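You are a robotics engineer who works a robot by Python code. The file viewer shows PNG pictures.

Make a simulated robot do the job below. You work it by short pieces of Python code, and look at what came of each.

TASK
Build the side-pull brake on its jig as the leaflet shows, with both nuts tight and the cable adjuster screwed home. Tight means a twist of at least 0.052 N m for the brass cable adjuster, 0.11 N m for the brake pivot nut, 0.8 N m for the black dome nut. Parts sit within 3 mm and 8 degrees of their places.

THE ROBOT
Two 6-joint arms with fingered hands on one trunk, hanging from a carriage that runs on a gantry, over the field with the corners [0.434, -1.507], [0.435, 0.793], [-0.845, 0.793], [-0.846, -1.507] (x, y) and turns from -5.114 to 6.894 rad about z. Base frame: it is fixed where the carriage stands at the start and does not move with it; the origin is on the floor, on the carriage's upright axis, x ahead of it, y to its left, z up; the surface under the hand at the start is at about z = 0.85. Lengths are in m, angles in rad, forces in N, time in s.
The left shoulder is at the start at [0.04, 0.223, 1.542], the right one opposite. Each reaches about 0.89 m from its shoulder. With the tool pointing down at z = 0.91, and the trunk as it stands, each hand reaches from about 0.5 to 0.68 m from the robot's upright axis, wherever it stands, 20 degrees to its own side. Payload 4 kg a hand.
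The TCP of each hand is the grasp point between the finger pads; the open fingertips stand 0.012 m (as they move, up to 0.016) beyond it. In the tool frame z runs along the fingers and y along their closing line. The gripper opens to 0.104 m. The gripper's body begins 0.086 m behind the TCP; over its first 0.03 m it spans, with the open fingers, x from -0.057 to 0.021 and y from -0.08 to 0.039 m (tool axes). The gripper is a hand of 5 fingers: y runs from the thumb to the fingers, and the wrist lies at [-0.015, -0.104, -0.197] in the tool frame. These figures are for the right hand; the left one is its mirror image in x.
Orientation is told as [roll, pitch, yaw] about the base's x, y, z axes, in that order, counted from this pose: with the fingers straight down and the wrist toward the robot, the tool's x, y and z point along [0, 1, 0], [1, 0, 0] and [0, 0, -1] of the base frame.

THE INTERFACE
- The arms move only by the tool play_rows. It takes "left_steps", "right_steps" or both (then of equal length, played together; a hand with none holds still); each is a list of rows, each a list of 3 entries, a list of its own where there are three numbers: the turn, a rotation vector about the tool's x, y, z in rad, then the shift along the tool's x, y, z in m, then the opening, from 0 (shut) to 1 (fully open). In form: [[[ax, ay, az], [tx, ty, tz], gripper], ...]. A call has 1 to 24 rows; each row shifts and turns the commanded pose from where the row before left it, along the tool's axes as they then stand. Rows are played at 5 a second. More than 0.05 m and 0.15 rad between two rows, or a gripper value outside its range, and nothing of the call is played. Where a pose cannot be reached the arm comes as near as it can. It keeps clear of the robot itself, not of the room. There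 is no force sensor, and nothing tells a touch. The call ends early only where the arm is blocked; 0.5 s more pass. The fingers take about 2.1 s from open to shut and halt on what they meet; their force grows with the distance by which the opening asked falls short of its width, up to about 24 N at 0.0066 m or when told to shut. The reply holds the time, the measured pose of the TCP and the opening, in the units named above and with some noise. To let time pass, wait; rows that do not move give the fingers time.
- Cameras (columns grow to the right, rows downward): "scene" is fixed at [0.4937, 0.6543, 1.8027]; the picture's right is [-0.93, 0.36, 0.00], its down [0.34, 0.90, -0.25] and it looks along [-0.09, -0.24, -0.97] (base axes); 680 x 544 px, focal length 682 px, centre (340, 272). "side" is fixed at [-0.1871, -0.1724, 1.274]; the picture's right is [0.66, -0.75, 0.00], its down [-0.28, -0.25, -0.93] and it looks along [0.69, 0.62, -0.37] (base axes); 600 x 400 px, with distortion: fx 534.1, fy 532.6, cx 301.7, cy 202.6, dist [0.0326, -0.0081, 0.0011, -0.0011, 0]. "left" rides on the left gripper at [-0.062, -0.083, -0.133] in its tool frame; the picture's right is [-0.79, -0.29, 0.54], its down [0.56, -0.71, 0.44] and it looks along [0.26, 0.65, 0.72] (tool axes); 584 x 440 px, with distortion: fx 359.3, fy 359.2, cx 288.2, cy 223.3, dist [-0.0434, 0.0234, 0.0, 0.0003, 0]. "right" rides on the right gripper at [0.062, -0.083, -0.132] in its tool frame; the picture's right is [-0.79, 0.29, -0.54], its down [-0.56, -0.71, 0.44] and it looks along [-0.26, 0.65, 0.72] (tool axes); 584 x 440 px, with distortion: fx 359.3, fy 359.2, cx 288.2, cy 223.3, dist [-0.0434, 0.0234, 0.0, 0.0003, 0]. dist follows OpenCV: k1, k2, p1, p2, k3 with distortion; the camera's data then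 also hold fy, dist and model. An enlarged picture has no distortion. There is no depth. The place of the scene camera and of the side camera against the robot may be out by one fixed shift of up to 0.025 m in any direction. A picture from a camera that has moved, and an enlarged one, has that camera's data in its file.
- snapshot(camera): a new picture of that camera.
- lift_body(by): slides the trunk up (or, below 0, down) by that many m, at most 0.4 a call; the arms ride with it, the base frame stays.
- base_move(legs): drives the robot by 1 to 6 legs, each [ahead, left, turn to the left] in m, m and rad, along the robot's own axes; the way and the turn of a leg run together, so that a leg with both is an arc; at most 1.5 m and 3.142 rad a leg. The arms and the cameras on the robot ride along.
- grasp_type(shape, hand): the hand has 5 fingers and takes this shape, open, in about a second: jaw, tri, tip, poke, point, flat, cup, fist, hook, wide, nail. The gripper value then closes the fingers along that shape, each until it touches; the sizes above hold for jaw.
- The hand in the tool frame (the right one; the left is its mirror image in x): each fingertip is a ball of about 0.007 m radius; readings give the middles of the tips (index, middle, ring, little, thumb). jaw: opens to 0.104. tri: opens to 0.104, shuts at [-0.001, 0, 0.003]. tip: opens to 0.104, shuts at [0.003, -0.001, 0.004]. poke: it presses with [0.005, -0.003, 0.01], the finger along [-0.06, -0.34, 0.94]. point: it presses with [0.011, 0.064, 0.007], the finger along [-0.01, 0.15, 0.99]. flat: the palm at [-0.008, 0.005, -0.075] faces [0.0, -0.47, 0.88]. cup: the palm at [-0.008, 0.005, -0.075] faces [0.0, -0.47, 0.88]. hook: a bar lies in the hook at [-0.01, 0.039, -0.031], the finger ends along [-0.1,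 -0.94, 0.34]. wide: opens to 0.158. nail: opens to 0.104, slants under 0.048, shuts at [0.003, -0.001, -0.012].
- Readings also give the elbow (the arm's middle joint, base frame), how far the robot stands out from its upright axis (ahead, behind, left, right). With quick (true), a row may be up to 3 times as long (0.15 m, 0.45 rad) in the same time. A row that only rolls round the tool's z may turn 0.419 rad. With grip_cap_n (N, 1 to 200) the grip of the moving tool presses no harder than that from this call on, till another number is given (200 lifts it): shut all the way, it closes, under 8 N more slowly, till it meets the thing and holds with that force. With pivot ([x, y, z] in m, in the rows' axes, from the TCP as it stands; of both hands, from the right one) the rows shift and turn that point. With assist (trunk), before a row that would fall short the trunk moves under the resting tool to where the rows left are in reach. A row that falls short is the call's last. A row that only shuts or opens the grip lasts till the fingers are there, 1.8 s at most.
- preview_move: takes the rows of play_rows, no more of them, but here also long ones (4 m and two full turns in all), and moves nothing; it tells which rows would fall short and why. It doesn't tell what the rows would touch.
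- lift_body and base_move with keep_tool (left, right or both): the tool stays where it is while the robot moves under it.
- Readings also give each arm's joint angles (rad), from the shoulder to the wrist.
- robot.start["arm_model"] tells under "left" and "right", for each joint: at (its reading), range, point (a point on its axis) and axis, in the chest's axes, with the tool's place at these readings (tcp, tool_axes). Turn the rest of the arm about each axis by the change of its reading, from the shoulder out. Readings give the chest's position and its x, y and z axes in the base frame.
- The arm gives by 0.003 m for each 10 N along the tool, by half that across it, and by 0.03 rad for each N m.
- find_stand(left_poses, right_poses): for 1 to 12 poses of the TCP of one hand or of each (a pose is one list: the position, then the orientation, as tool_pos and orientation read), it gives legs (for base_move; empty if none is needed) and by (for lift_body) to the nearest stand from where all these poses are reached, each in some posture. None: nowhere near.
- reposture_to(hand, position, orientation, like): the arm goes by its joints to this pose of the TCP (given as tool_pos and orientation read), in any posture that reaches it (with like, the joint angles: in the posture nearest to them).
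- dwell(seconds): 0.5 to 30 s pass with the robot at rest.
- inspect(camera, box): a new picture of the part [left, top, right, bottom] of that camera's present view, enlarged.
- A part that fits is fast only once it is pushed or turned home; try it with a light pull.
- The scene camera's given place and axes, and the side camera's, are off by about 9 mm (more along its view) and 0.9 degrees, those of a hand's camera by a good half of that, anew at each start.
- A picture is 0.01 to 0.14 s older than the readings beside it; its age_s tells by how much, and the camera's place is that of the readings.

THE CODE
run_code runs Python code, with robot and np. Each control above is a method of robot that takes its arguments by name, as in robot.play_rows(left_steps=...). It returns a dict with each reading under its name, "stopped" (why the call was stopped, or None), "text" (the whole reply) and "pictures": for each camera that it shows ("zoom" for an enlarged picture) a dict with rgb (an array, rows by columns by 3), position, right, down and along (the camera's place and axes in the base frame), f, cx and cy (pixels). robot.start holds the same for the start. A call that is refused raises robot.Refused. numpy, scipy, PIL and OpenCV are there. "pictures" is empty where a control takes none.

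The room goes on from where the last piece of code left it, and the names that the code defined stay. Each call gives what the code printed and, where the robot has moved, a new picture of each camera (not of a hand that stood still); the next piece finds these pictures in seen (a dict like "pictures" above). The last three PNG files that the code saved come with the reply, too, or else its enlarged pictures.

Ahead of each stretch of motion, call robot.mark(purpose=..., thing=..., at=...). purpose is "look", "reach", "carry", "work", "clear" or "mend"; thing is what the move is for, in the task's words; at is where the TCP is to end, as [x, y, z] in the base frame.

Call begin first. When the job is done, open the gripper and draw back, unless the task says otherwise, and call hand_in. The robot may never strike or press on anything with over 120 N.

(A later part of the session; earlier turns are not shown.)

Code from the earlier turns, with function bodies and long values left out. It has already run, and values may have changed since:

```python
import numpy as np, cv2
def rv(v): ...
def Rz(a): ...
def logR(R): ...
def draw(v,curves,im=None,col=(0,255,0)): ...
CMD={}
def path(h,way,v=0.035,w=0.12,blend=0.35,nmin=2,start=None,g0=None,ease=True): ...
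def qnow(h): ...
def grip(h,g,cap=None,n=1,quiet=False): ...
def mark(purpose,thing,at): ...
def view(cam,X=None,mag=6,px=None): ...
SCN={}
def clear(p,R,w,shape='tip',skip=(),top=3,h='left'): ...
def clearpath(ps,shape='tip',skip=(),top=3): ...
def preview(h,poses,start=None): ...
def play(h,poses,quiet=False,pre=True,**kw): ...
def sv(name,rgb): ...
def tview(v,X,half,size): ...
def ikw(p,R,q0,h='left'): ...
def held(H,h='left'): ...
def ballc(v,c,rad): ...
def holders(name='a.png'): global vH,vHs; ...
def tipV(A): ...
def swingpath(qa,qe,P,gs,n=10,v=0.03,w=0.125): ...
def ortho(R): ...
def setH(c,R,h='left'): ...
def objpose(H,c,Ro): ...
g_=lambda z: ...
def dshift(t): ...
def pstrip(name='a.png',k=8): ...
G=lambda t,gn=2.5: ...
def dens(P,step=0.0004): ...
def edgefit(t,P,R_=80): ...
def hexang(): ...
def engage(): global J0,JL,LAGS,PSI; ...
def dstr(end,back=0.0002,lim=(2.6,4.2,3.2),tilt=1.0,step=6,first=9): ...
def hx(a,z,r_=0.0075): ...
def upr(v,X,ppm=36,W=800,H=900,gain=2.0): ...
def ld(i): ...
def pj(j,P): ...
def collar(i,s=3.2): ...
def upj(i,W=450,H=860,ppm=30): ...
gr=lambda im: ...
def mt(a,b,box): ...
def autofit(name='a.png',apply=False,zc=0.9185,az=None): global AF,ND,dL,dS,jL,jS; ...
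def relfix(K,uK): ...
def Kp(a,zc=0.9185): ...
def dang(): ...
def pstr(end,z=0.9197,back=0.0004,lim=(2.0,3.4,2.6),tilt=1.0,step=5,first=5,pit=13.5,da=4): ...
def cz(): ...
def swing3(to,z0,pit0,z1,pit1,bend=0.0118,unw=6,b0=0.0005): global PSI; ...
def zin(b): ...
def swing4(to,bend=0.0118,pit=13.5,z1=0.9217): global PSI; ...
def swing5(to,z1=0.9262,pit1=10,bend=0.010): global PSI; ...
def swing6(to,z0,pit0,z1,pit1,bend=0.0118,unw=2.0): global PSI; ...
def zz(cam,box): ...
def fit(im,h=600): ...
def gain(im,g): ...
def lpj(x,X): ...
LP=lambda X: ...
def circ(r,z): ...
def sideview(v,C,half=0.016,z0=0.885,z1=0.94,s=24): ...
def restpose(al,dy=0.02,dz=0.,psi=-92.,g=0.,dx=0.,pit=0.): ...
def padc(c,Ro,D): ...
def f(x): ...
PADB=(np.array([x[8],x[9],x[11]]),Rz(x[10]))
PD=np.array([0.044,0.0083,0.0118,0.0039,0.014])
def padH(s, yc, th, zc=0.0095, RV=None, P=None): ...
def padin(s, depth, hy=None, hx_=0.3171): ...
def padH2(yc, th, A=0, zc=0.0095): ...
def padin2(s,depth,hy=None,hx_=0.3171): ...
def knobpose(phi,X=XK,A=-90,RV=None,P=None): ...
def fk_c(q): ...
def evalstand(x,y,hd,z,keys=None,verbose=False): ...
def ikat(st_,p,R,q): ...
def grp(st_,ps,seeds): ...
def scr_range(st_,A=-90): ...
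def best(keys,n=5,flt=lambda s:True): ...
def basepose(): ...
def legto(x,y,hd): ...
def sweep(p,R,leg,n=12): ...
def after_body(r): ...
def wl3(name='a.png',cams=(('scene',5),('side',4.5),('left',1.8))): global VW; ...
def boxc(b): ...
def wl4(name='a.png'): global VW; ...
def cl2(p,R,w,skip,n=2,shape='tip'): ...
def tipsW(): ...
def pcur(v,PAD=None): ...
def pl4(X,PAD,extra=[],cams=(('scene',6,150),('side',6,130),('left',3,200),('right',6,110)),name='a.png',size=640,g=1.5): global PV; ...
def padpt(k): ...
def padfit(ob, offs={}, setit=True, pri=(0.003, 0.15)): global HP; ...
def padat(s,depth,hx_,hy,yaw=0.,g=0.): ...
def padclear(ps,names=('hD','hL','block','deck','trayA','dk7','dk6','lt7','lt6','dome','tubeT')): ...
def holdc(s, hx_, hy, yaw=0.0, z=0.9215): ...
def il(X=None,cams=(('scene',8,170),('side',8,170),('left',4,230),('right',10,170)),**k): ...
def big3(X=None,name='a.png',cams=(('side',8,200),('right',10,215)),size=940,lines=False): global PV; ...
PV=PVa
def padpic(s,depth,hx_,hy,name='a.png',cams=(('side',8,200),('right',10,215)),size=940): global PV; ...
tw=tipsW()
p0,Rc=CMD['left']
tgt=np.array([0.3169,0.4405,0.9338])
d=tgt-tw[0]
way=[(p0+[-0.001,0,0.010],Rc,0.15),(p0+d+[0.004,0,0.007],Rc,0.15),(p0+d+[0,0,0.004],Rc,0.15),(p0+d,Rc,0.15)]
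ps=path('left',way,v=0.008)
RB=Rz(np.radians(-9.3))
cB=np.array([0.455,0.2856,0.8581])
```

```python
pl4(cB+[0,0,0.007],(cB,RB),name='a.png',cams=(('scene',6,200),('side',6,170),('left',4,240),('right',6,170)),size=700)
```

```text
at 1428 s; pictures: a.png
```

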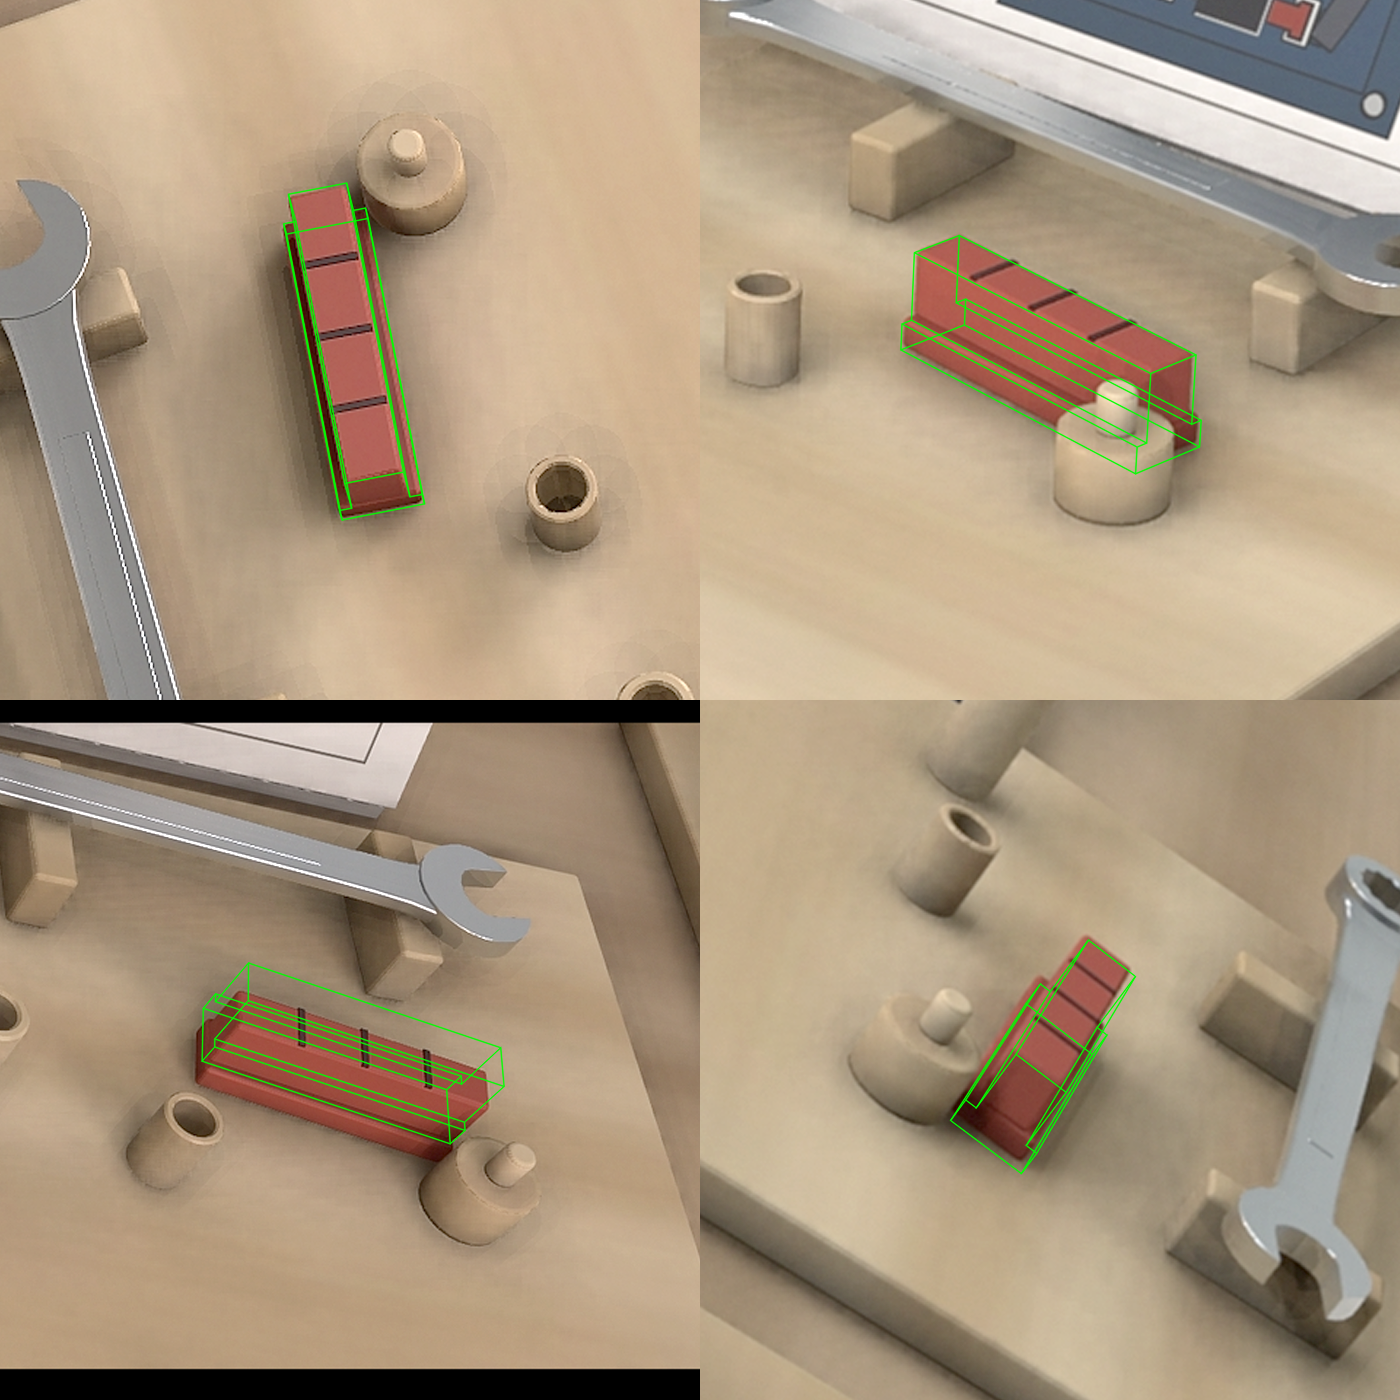

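```python
SCN['wrench']=('cap',np.array([0.4942-0.003,0.2573,0.872]),np.array([0.5034-0.003,0.3787,0.872]),0.002)
SCN['wrench2']=('cap',np.array([0.4942+0.003,0.2573,0.872]),np.array([0.5034+0.003,0.3787,0.872]),0.002)
HB=padH(1,0.010,28,0.0097,tipV(4)); pk=objpose(HB,cB,RB)
for w in (0.012,0.003): print(clear(pk[0],pk[1],w,'tip',skip=('padB','table'),top=6))
qa=qnow('left'); print(qa.round(2))
pre=(pk[0]+[0,0,0.022],pk[1])
qe=ikw(pre[0],pre[1],np.array([-0.03,0.56,1.21,1.18,-0.81,-0.14])); print(qe.round(2))
p0,Rc=CMD['left']
way=[(p0+[0,0,0.02],Rc,0.15),(np.array([0.35,0.39,0.975]),ortho(Rc@rv(0.5*logR(Rc.T@pk[1]))),0.14),(pre[0]+[-0.01,0.005,0.03],pk[1],0.13),(pre[0],pk[1],0.13)]
ps=path('left',way,v=0.03); print(len(ps)); print(clearpath(ps[1:],'tip',top=4))
q=qa
for p,R,g in ps:
    q=ikw(p,R,q); print(q.round(2))
print(preview('left',ps))
```

```text
[(-0.4, 'index', 'trayA'), (0.9, 'thumb', 'trayA'), (4.5, 'index', 'wrench'), (7.0, 'thumb', 'tubeS'), (9.1, 'index', 'wrench2'), (12.3, 'middle', 'wrench')]
[(0.2, 'thumb', 'trayA'), (0.4, 'index', 'trayA'), (7.3, 'thumb', 'tubeS'), (7.6, 'index', 'wrench'), (12.1, 'index', 'wrench2'), (12.3, 'middle', 'wrench')]
[-0.39  1.02  0.96  2.38 -0.91 -0.64]
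[-0.1   0.59  1.36  1.09 -0.81 -0.01]
11
[(11.9, 'thumb', 'padB', 9), (12.3, 'index', 'padB', 9), (17.7, 'index', 'wrench', 9), (18.1, 'thumb', 'tubeS', 9)]
[-0.43  1.04  1.    2.41 -0.89 -0.63]
[-0.52  1.1   1.12  2.46 -0.79 -0.61]
[-0.58  1.15  1.3   2.4  -0.64 -0.53]
[-0.61  1.17  1.45  2.22 -0.53 -0.37]
[-0.55  1.1   1.54  1.9  -0.51 -0.14]
[-0.46  0.98  1.56  1.61 -0.58  0.01]
[-0.37  0.87  1.55  1.4  -0.66  0.08]
[-0.28  0.77  1.53  1.24 -0.74  0.1 ]
[-0.19  0.67  1.49  1.11 -0.8   0.09]
[-0.13  0.61  1.4   1.09 -0.81  0.03]
[-0.1   0.59  1.36  1.09 -0.81 -0.01]
[]
at 1428 s; pictures: scene, side
```

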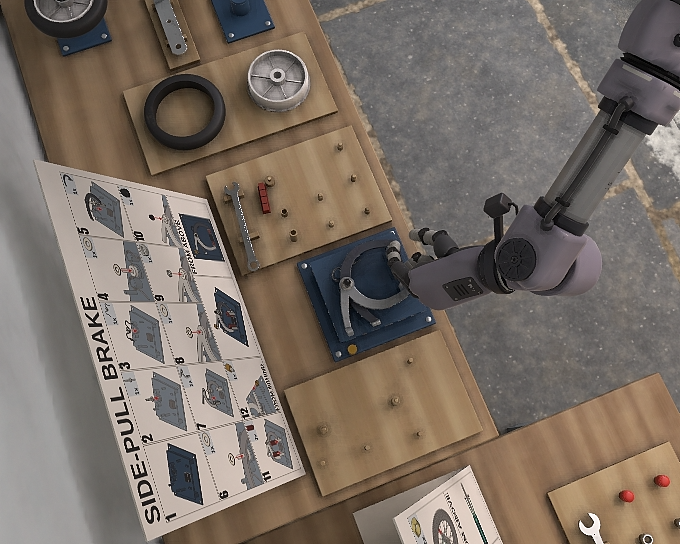

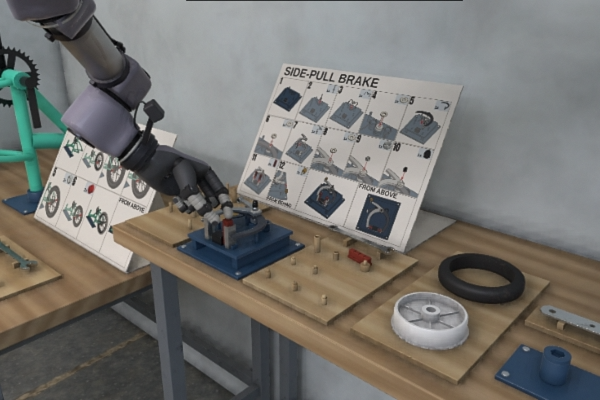

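```python
ps=path('left',way,v=0.024)
mark('reach','brake pad',pk[0])
r=play('left',ps)
def tips4(X,PAD,name='a.png',cams=(('scene',6,150),('side',6,130),('left',3,200),('right',6,110)),size=700,extra=[]):
    global PV
    PV={}; ims=[]; tw=tipsW()
    for cm,m,h_ in cams:
        t=tview(view(cm,X,m),X,h_,size); PV[cm]=t
        ims.append(draw(G(t,1.5),(padc(PAD[0],PAD[1],PD) if PAD else [])+[ballc(t,tw[0],0.007),ballc(t,tw[4],0.007)]+extra))
    sv(name,np.vstack([np.hstack(ims[:2]),np.hstack(ims[2:])]) if len(ims)==4 else np.hstack(ims))
tips4(cB+[0,0.006,0.018],(cB,RB)); print(tipsW()[[0,4]])
```

```text
left744 t 1430.7 cmd [0.4574 0.3    0.8907] rpy [-26.7   9.8   9.6] w 0.0139 | read-cmd [-1.1  0.2 -0.8] fk-cmd [-0.8 -0.3  0.2] rot [-5.  3.  7.] 
[[0.4715 0.2936 0.8884]
 [0.4432 0.2963 0.8906]]
at 1431 s; pictures: scene, left, side, a.png
```

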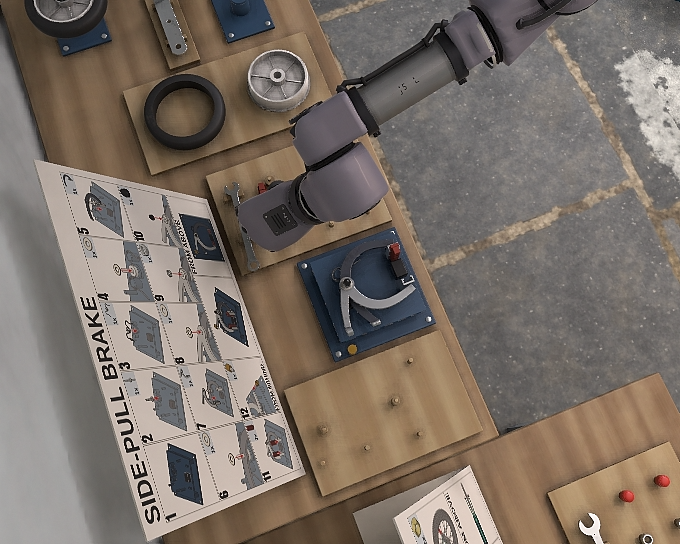

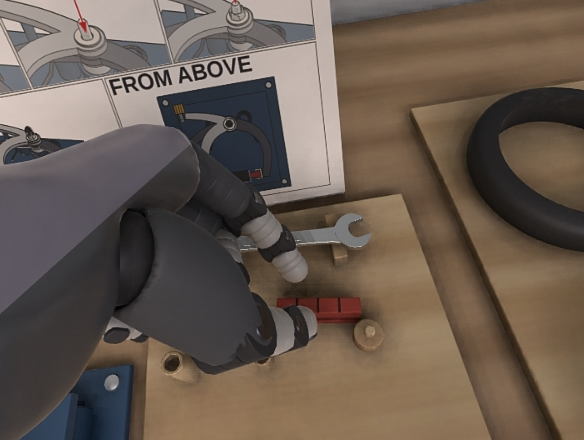

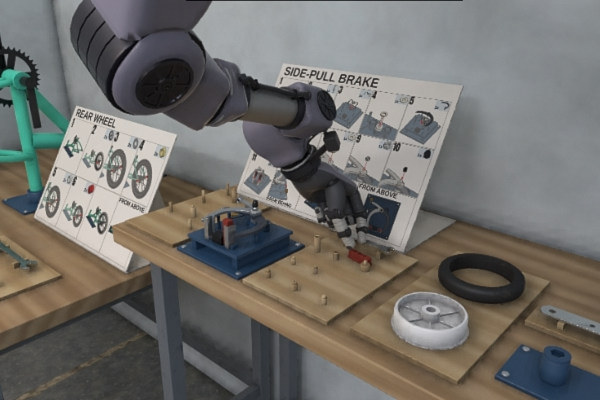

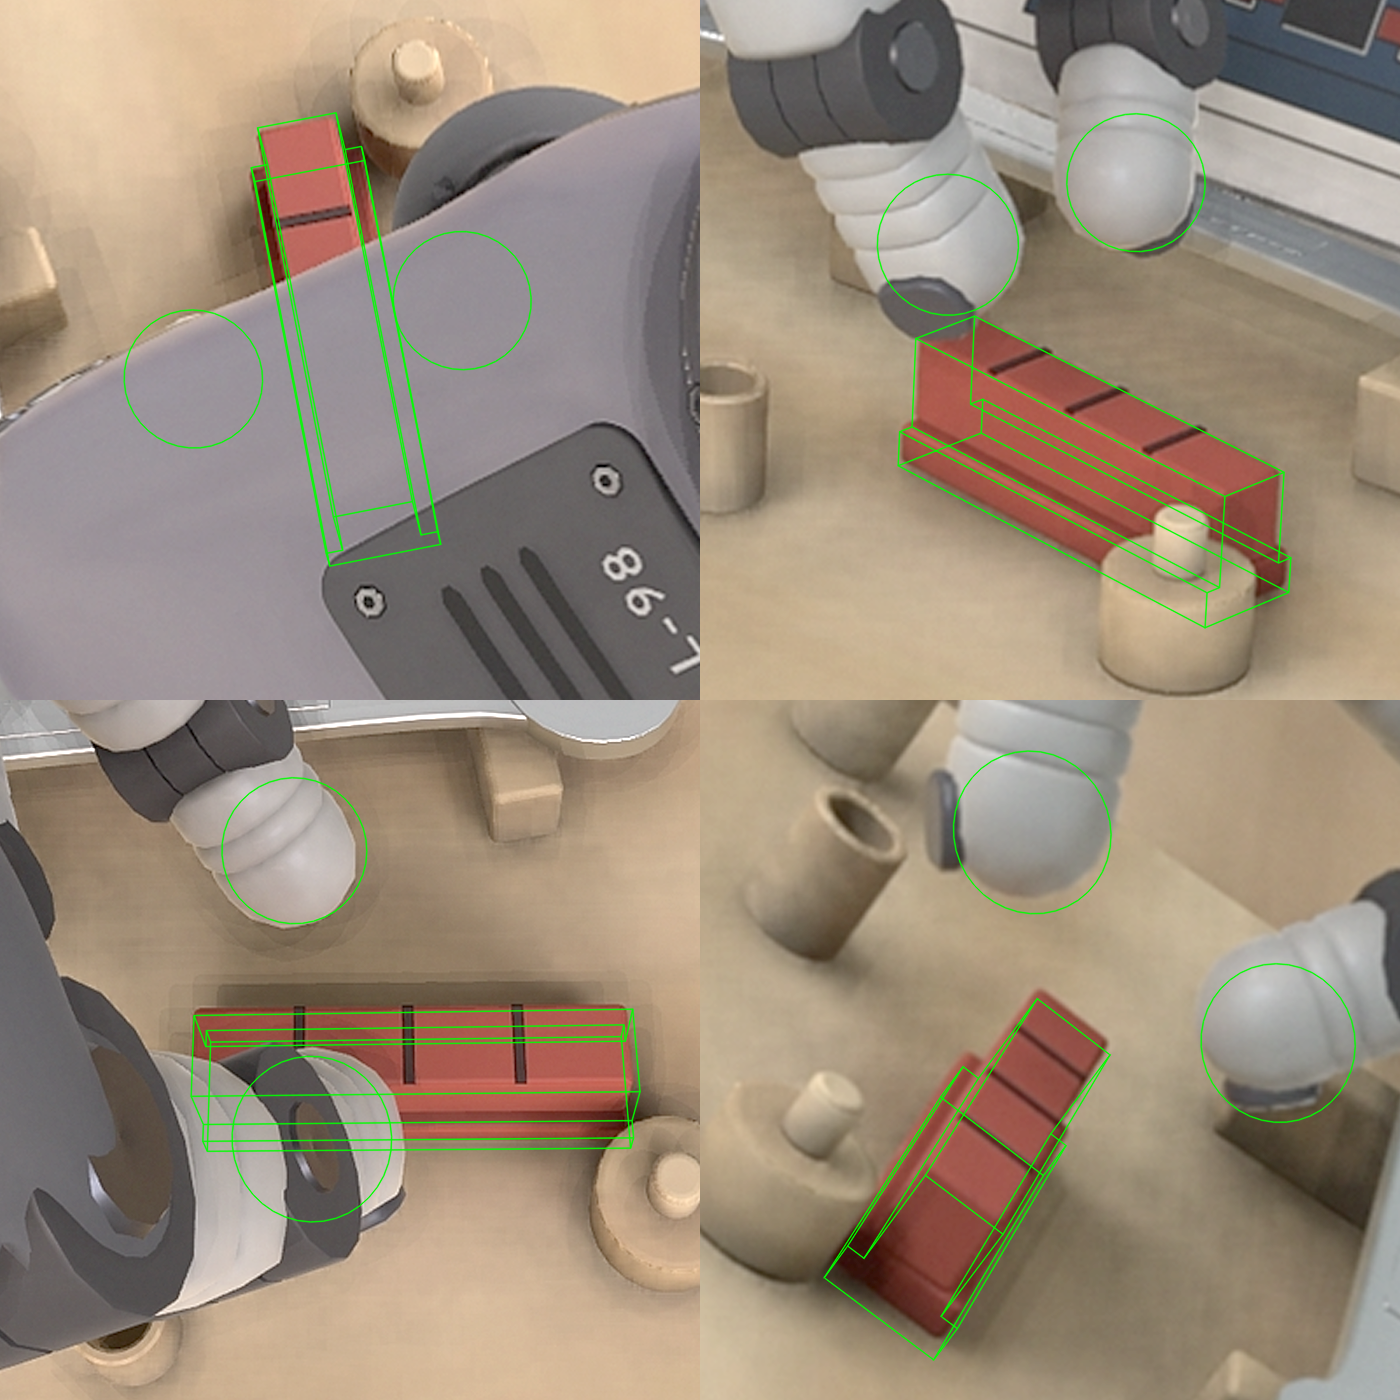

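```python
ps=path('left',[(pk[0]+[0.0002,0,0],pk[1],0.13)],v=0.009)
mark('reach','brake pad',pk[0])
r=play('left',ps)
r=grip('left',0.0,cap=9)
HP=setH(cB,RB)
tips4(cB+[0,0.004,0.010],(cB,RB))
```

```text
left745 t 1432.1 cmd [0.4576 0.3    0.8687] rpy [-26.7   9.7   9.6] w 0.0139 | read-cmd [-0.3 -0.   1.2] fk-cmd [-0.1  0.3  1. ] rot [-5.  1.  7.] 
left746 t 1433.4 cmd [0.4576 0.3    0.8687] rpy [-26.6   9.7   9.6] w 0.0059 | read-cmd [-0.8  0.3  1.1] fk-cmd [0.4 0.2 1.5] rot [-4.  1.  6.]
at 1433 s; pictures: scene, left, side, a.png
```

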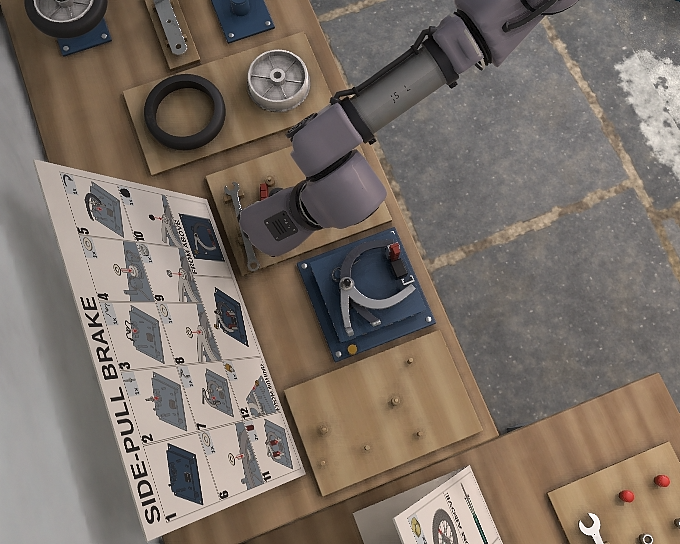

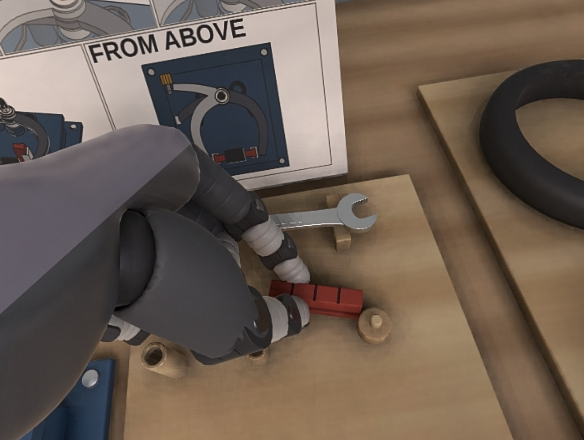

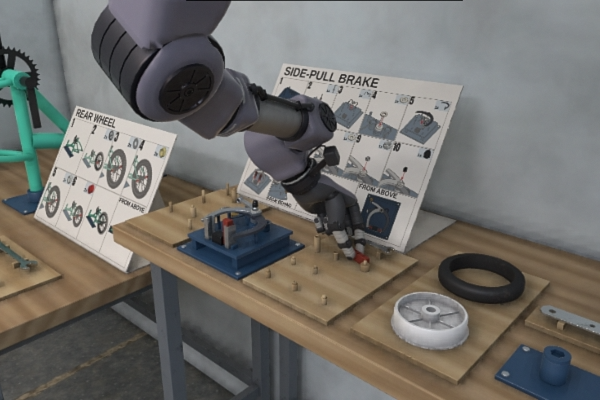

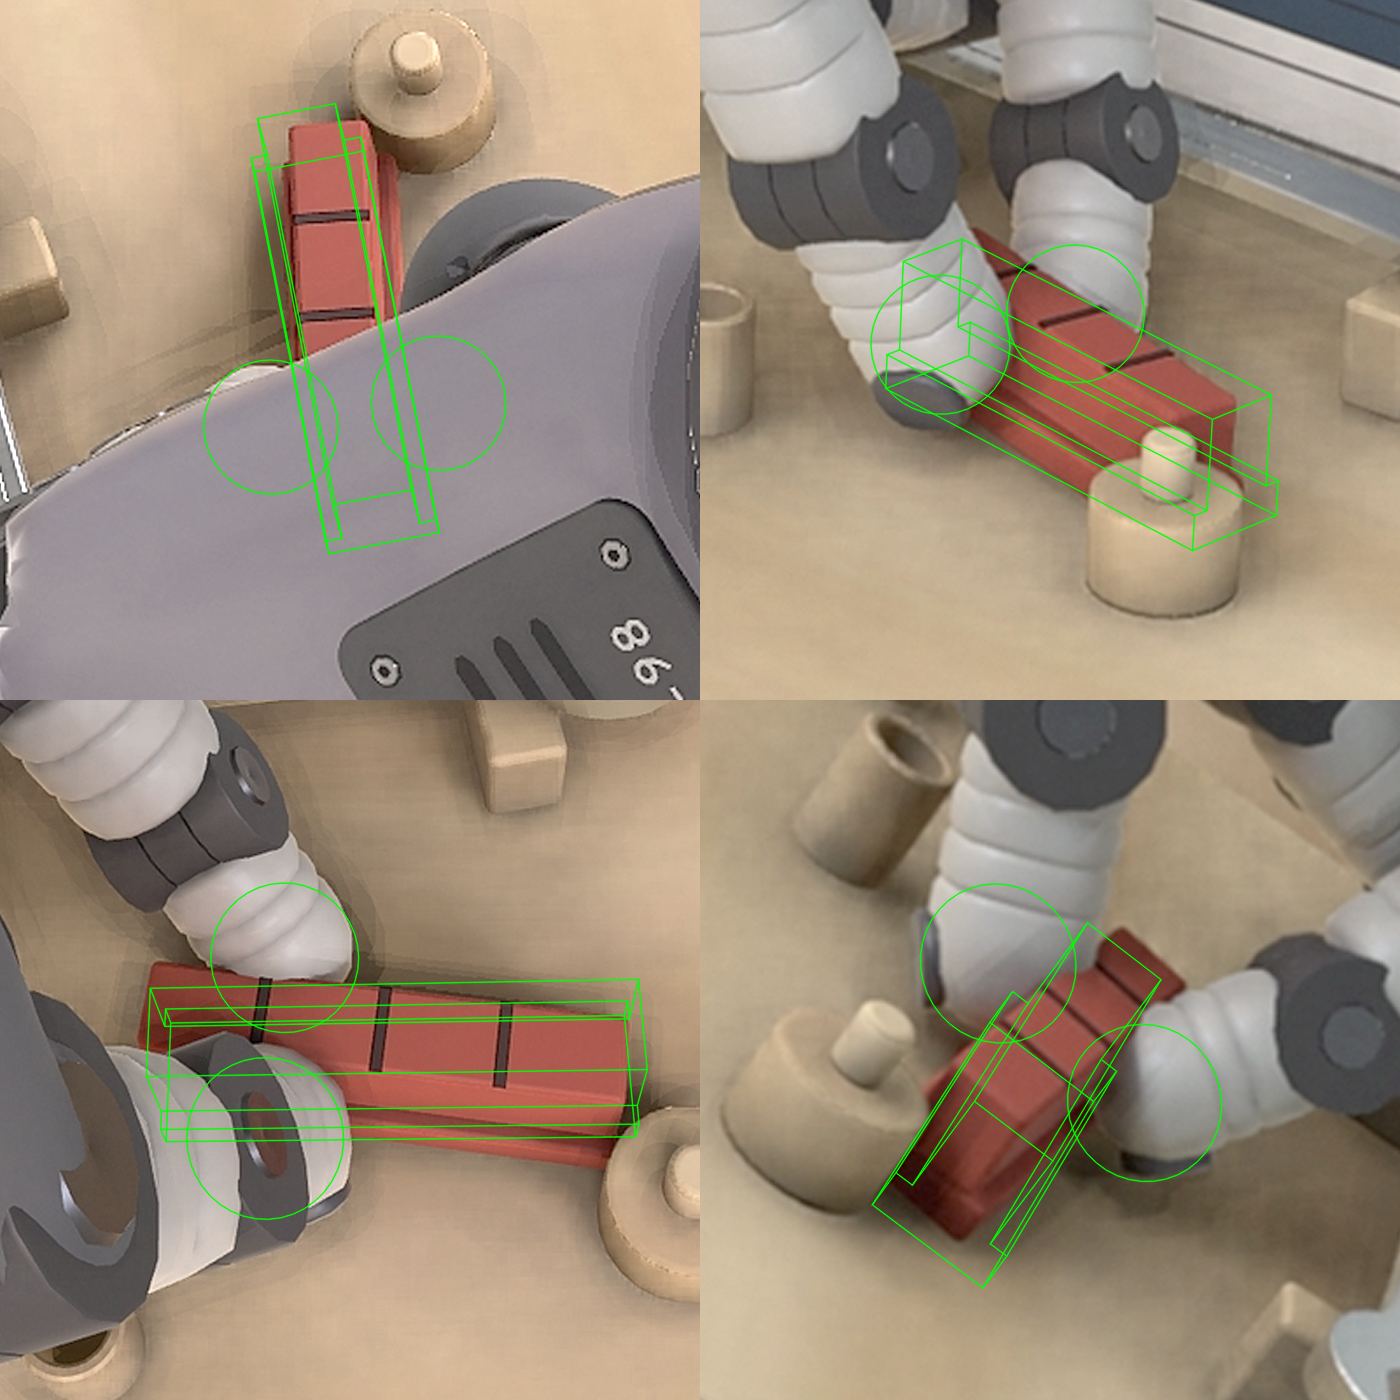

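```python
p0,Rc=CMD['left']
ps=path('left',[(p0+[0.0015,0.0005,0.008],Rc,0),(p0+[0.0015,0.001,0.030],Rc,0)],v=0.009)
mark('carry','brake pad',ps[-1][0])
r=play('left',ps)
c,Ro=held(HP)
tips4(c+[0,0.0,0.007],(c,Ro),size=800)
```

```text
left747 t 1434.9 cmd [0.4591 0.301  0.8987] rpy [-26.5   9.7   9.5] w 0.0064 | read-cmd [-1.7 -0.6  0.3] fk-cmd [-0.7 -0.4  0.9] rot [-1.  1.  4.]
at 1435 s; pictures: scene, left, side, a.png
```

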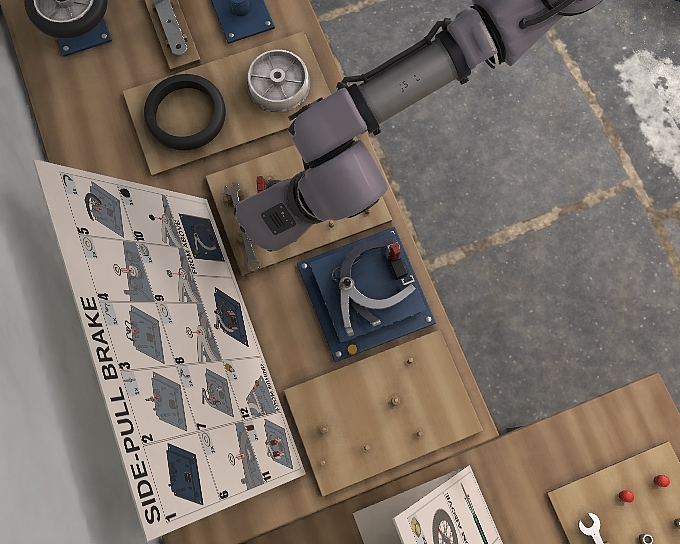

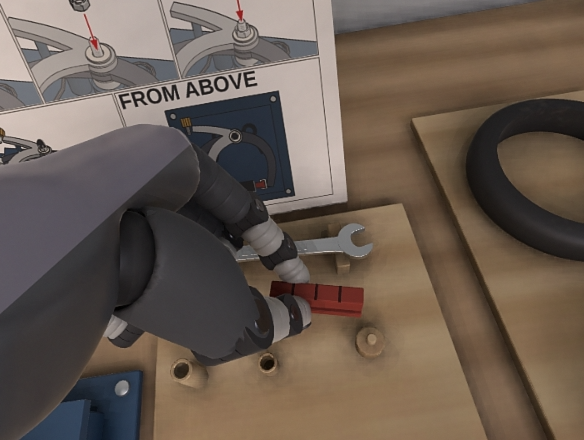

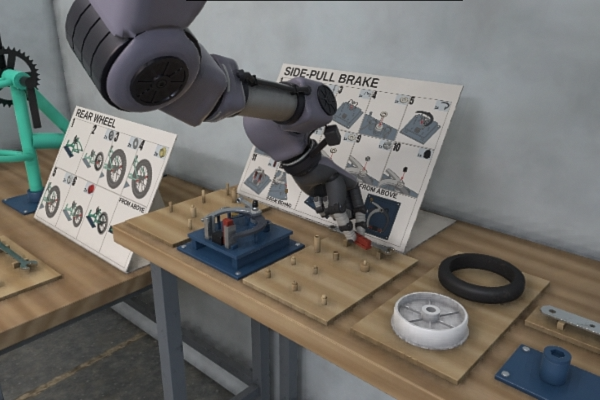

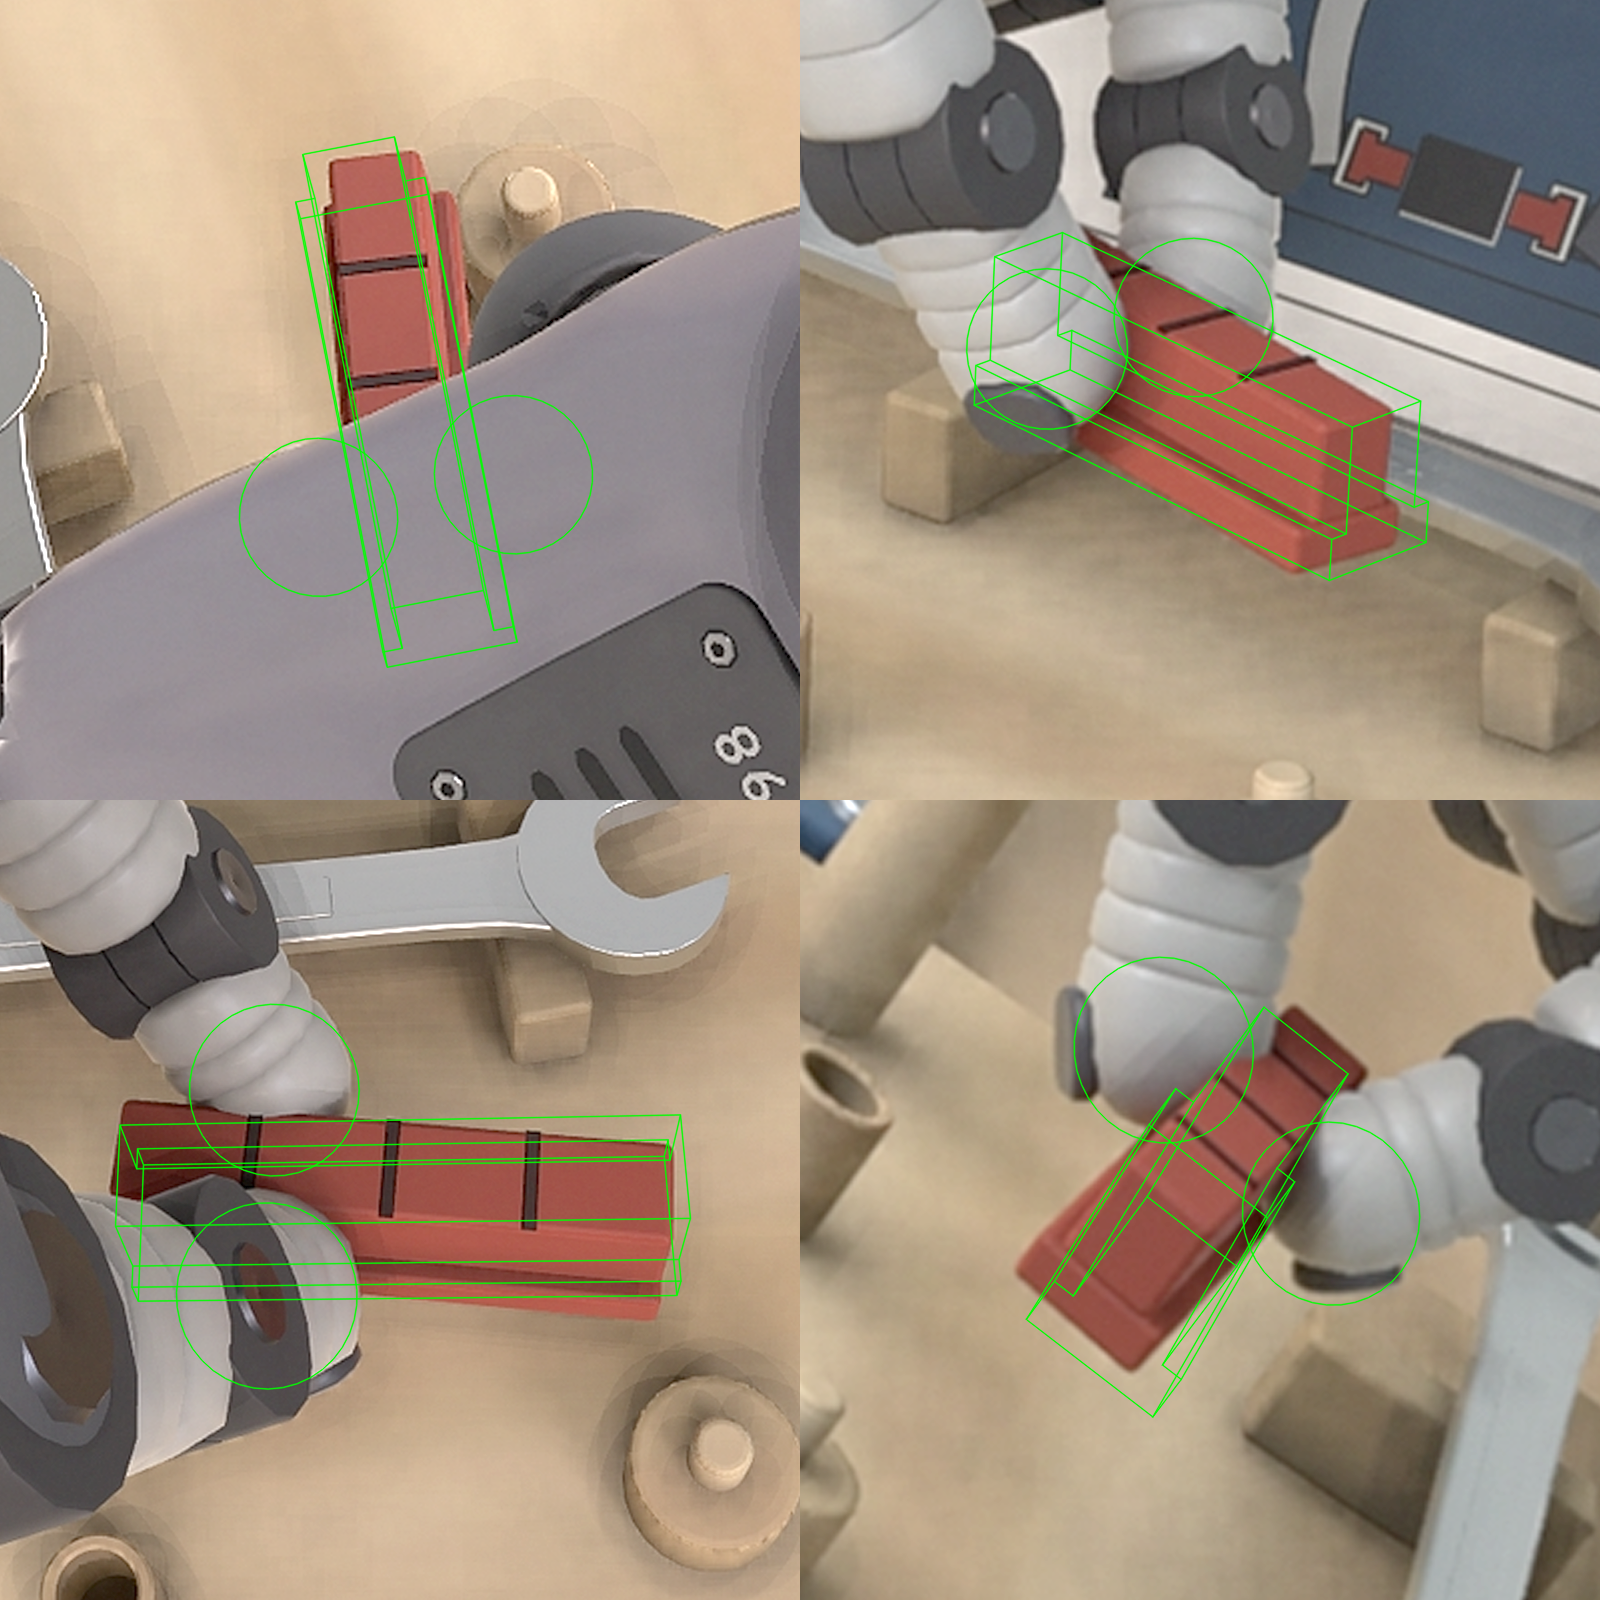

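```python
ob=[('scene',328,160,(1,-1,'b')),('scene',419,151,(-1,-1,'b')),
('side',523,431,(-1,-1,'b')),('side',592,407,(1,-1,'b')),('side',496,574,(-1,-1,'0')),('side',597,540,(1,-1,'0')),
('left',123,300,(1,1,'b')),('left',676,342,(1,-1,'b')),('left',672,440,(-1,-1,'b')),('left',660,520,(-1,-1,'0')),
('right',497,205,(-1,1,'b')),('right',568,272,(1,1,'b')),('right',214,472,(-1,-1,'0')),('right',332,573,(1,-1,'0'))]
c,Ro=padfit(ob,offs={'right':1.5,'left':1.0,'side':0.4,'scene':0.4})
holders('b.png')
SCN.pop('padB',None)
hv=padat(1,-0.006,0.3171,0.4898)
qa=qnow('left'); qe=ikw(hv[0],hv[1],np.array([-0.47,0.48,1.18,-1.47,-0.84,1.51])); print(qa.round(2),qe.round(2),hv[0])
for dp in (0.0,0.01,0.018,0.022):
    pl=padat(1,dp,0.3171,0.4898); print(dp,clear(pl[0],pl[1],0.004,'tip',top=4),clear(pl[0],pl[1],0.014,'tip',top=2))
```

```text
res [ 0.1 -0.  -0.1 -0.  -0.1 -0.4  0.1 -0.1 -0.   0.1  0.1  0.4 -0.1 -0.  -0.   0.1  0.2  0.1 -0.1 -0.2 -0.2 -0.   0.2 -0.   0.   0.  -0.   0. ] shift [0.1 1.1 0.2] rot [ 0.3  0.7 -5.7] offs {'right': array([ 0.1, -1.3]), 'left': array([ 0.4, -0. ]), 'side': array([-0.,  0.]), 'scene': array([-0.,  0.])}
[-0.12  0.6   1.39  1.08 -0.81  0.03] [-0.53  0.51  1.26 -1.5  -0.91  1.6 ] [0.3159 0.4794 0.963 ]
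0.0 [(21.9, 'thumb', 'hL'), (22.4, 'thumb', 'padF'), (24.5, 'index', 'hL'), (29.9, 'thumb', 'lt7')] [(20.7, 'thumb', 'hL'), (22.3, 'thumb', 'padF')]
0.01 [(12.1, 'thumb', 'hL'), (14.6, 'index', 'hL'), (14.6, 'thumb', 'padF'), (21.1, 'thumb', 'lt7')] [(11.3, 'thumb', 'hL'), (15.3, 'thumb', 'padF')]
0.018 [(4.4, 'thumb', 'hL'), (6.8, 'index', 'hL'), (9.8, 'thumb', 'padF'), (14.5, 'thumb', 'lt7')] [(4.4, 'thumb', 'hL'), (9.8, 'index', 'hL')]
0.022 [(0.7, 'thumb', 'hL'), (3.0, 'index', 'hL'), (7.8, 'thumb', 'padF'), (11.5, 'thumb', 'lt7')] [(1.6, 'thumb', 'hL'), (6.2, 'index', 'hL')]
at 1435 s; pictures: b.png
```

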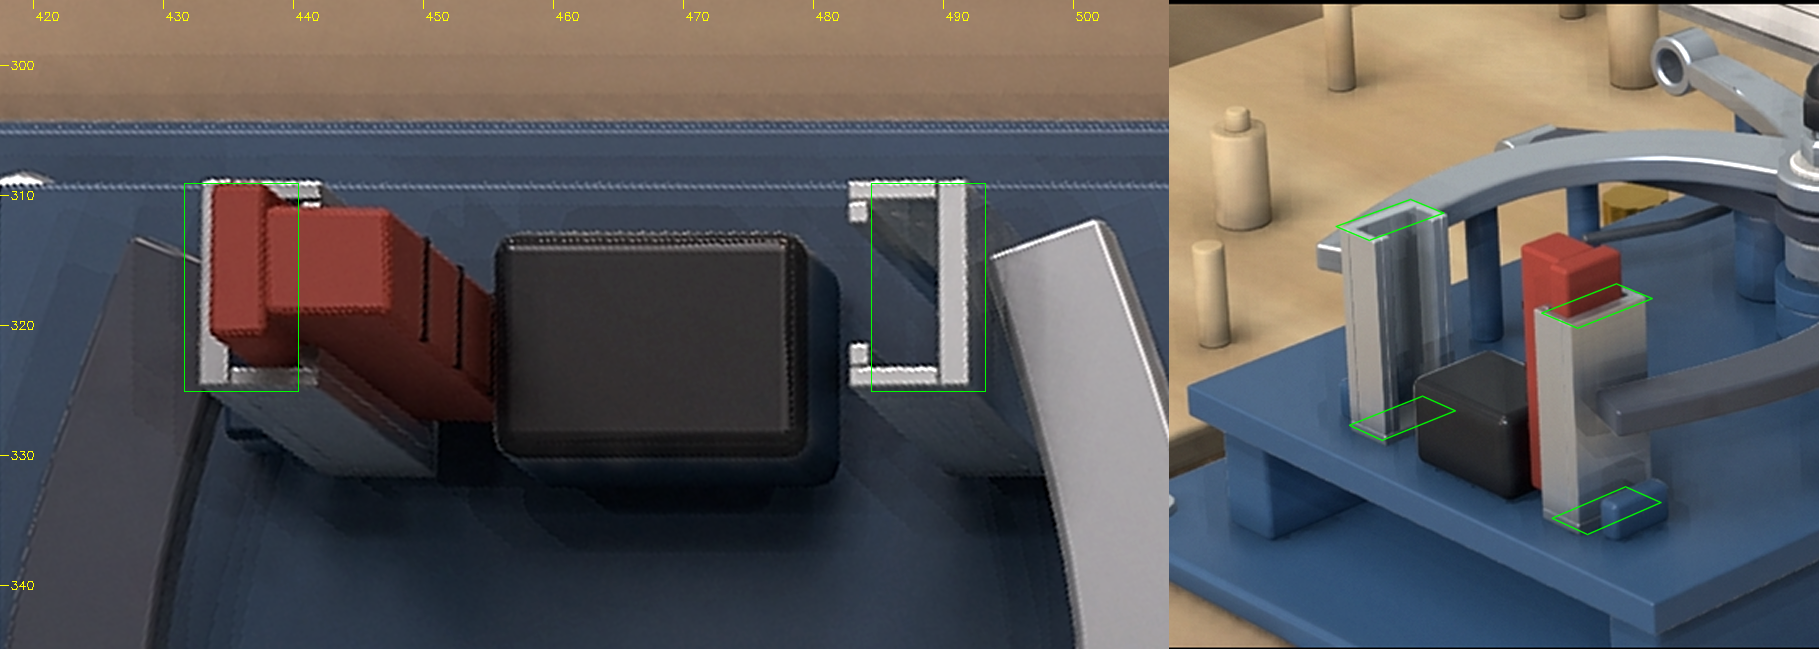

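```python
HX_L,HY_L=0.3167,0.4889
SCN['hL']=('box',[0.3088,0.4828,0.884],[0.3246,0.4919,0.9215]); SCN['hD']=('box',[0.3088,0.4329,0.884],[0.3246,0.4421,0.9215]); SCN['padF']=('box',[0.3108,0.4355,0.886],[0.3226,0.4497,0.930])
hv=padat(1,-0.007,HX_L,HY_L)
qe=ikw(hv[0],hv[1],qe); p0=CMD['left'][0]
P=[p0,p0+[-0.02,0.02,0.09],hv[0]+[0.02,-0.03,0.07],hv[0]+[0,0,0.012]]
qe2=ikw(P[-1],hv[1],qe)
ps,qs=swingpath(qa,qe2,np.array(P),[0,0],v=0.028,w=0.11)
ps=ps+[(hv[0]+[0,0,0.005],hv[1],0),(hv[0],hv[1],0)]
print(len(ps)); 
for q in qs[::2]: print(q.round(2))
print(clearpath(ps,'tip',top=5)); print(padclear(ps,names=('hD','hL','block','padF','dome','tubeT','lt7','lt6','wrench','leaflet','pegS')))
print([np.round(p,3) for p,R,g in ps[::3]])
print(preview('left',ps[:24]))
```

```text
19
[-0.14  0.61  1.45  1.01 -0.82  0.07]
[-0.25  0.63  1.65  0.71 -0.83  0.26]
[-0.36  0.65  1.79  0.39 -0.84  0.45]
[-0.46  0.66  1.86  0.07 -0.86  0.64]
[-0.55  0.65  1.86 -0.24 -0.87  0.82]
[-0.6   0.63  1.8  -0.56 -0.88  1.01]
[-0.61  0.59  1.67 -0.88 -0.9   1.21]
[-0.59  0.55  1.49 -1.21 -0.91  1.4 ]
[-0.56  0.53  1.32 -1.46 -0.92  1.55]
[(28.3, 'thumb', 'padF', 18), (29.5, 'thumb', 'hL', 18), (30.1, 'thumb', 'tubeS', 0), (30.6, 'index', 'hL', 18), (34.6, 'index', 'padF', 18)]
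[(7.0, 'hL', 18), (13.7, 'lt7', 18), (16.0, 'lt6', 18)]
[array([0.457, 0.303, 0.907]), array([0.437, 0.326, 0.949]), array([0.406, 0.363, 0.981]), array([0.371, 0.405, 0.999]), array([0.341, 0.445, 1.001]), array([0.318, 0.475, 0.981]), array([0.315, 0.478, 0.964])]
[]
at 1435 s; pictures: scene, side
```

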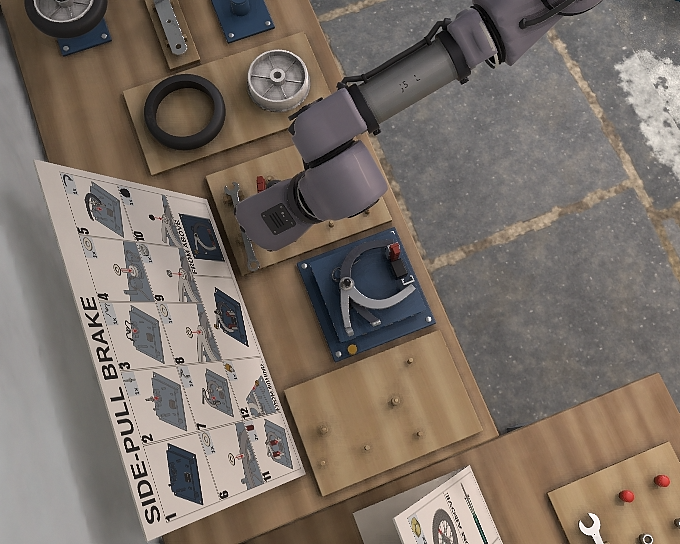

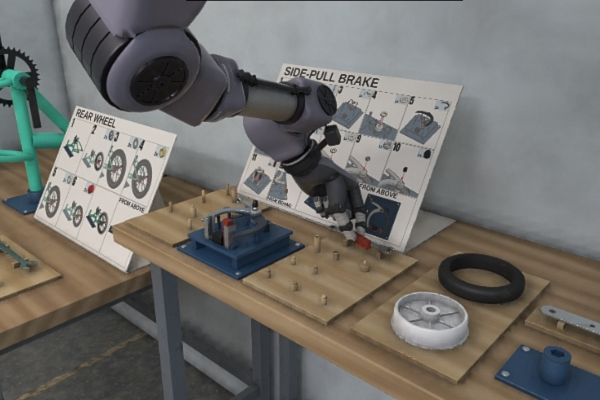

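```python
for p,R,g in ps[::3]+[padat(1,0.021,HX_L,HY_L)]:
    print((p+R@[-0.062,-0.083,-0.133]).round(3),(p+R@[0.015,-0.104,-0.197]).round(3),(p+R@[0.057,0,-0.1]).round(3))
```

```text
[0.399 0.291 1.065] [0.368 0.383 1.096] [0.453 0.396 0.975]
[0.377 0.269 1.096] [0.347 0.348 1.152] [0.434 0.395 1.042]
[0.347 0.261 1.102] [0.31  0.319 1.178] [0.396 0.401 1.09 ]
[0.318 0.268 1.081] [0.272 0.298 1.168] [0.353 0.41  1.112]
[0.294 0.287 1.036] [0.241 0.288 1.124] [0.315 0.416 1.109]
[0.265 0.316 0.969] [0.209 0.293 1.052] [0.288 0.416 1.076]
[0.26  0.321 0.945] [0.204 0.295 1.027] [0.285 0.416 1.056]
[0.26  0.321 0.917] [0.204 0.295 0.999] [0.285 0.416 1.028]
at 1435 s; pictures: none, as the robot has not moved
```

```python
mark('carry','brake pad',padat(1,0.019,HX_L,HY_L)[0])
r=play('left',ps)
HC=holdc(1,HX_L,HY_L); c,Ro=held(HP)
pl4(np.array([HX_L,HY_L-0.004,0.934]),(c,Ro),extra=HC,cams=(('scene',6,150),('side',6,130),('left',4,210),('right',8,150)),size=800)
```

```text
left748 t 1439.2 cmd [0.3155 0.4785 0.964 ] rpy [ 58.7 -23.6  10. ] w 0.0065 | read-cmd [-0.2  0.9  1.1] fk-cmd [-0.8  0.5  0.4] rot [-6.  3. -0.]
at 1439 s; pictures: scene, left, side, a.png
```

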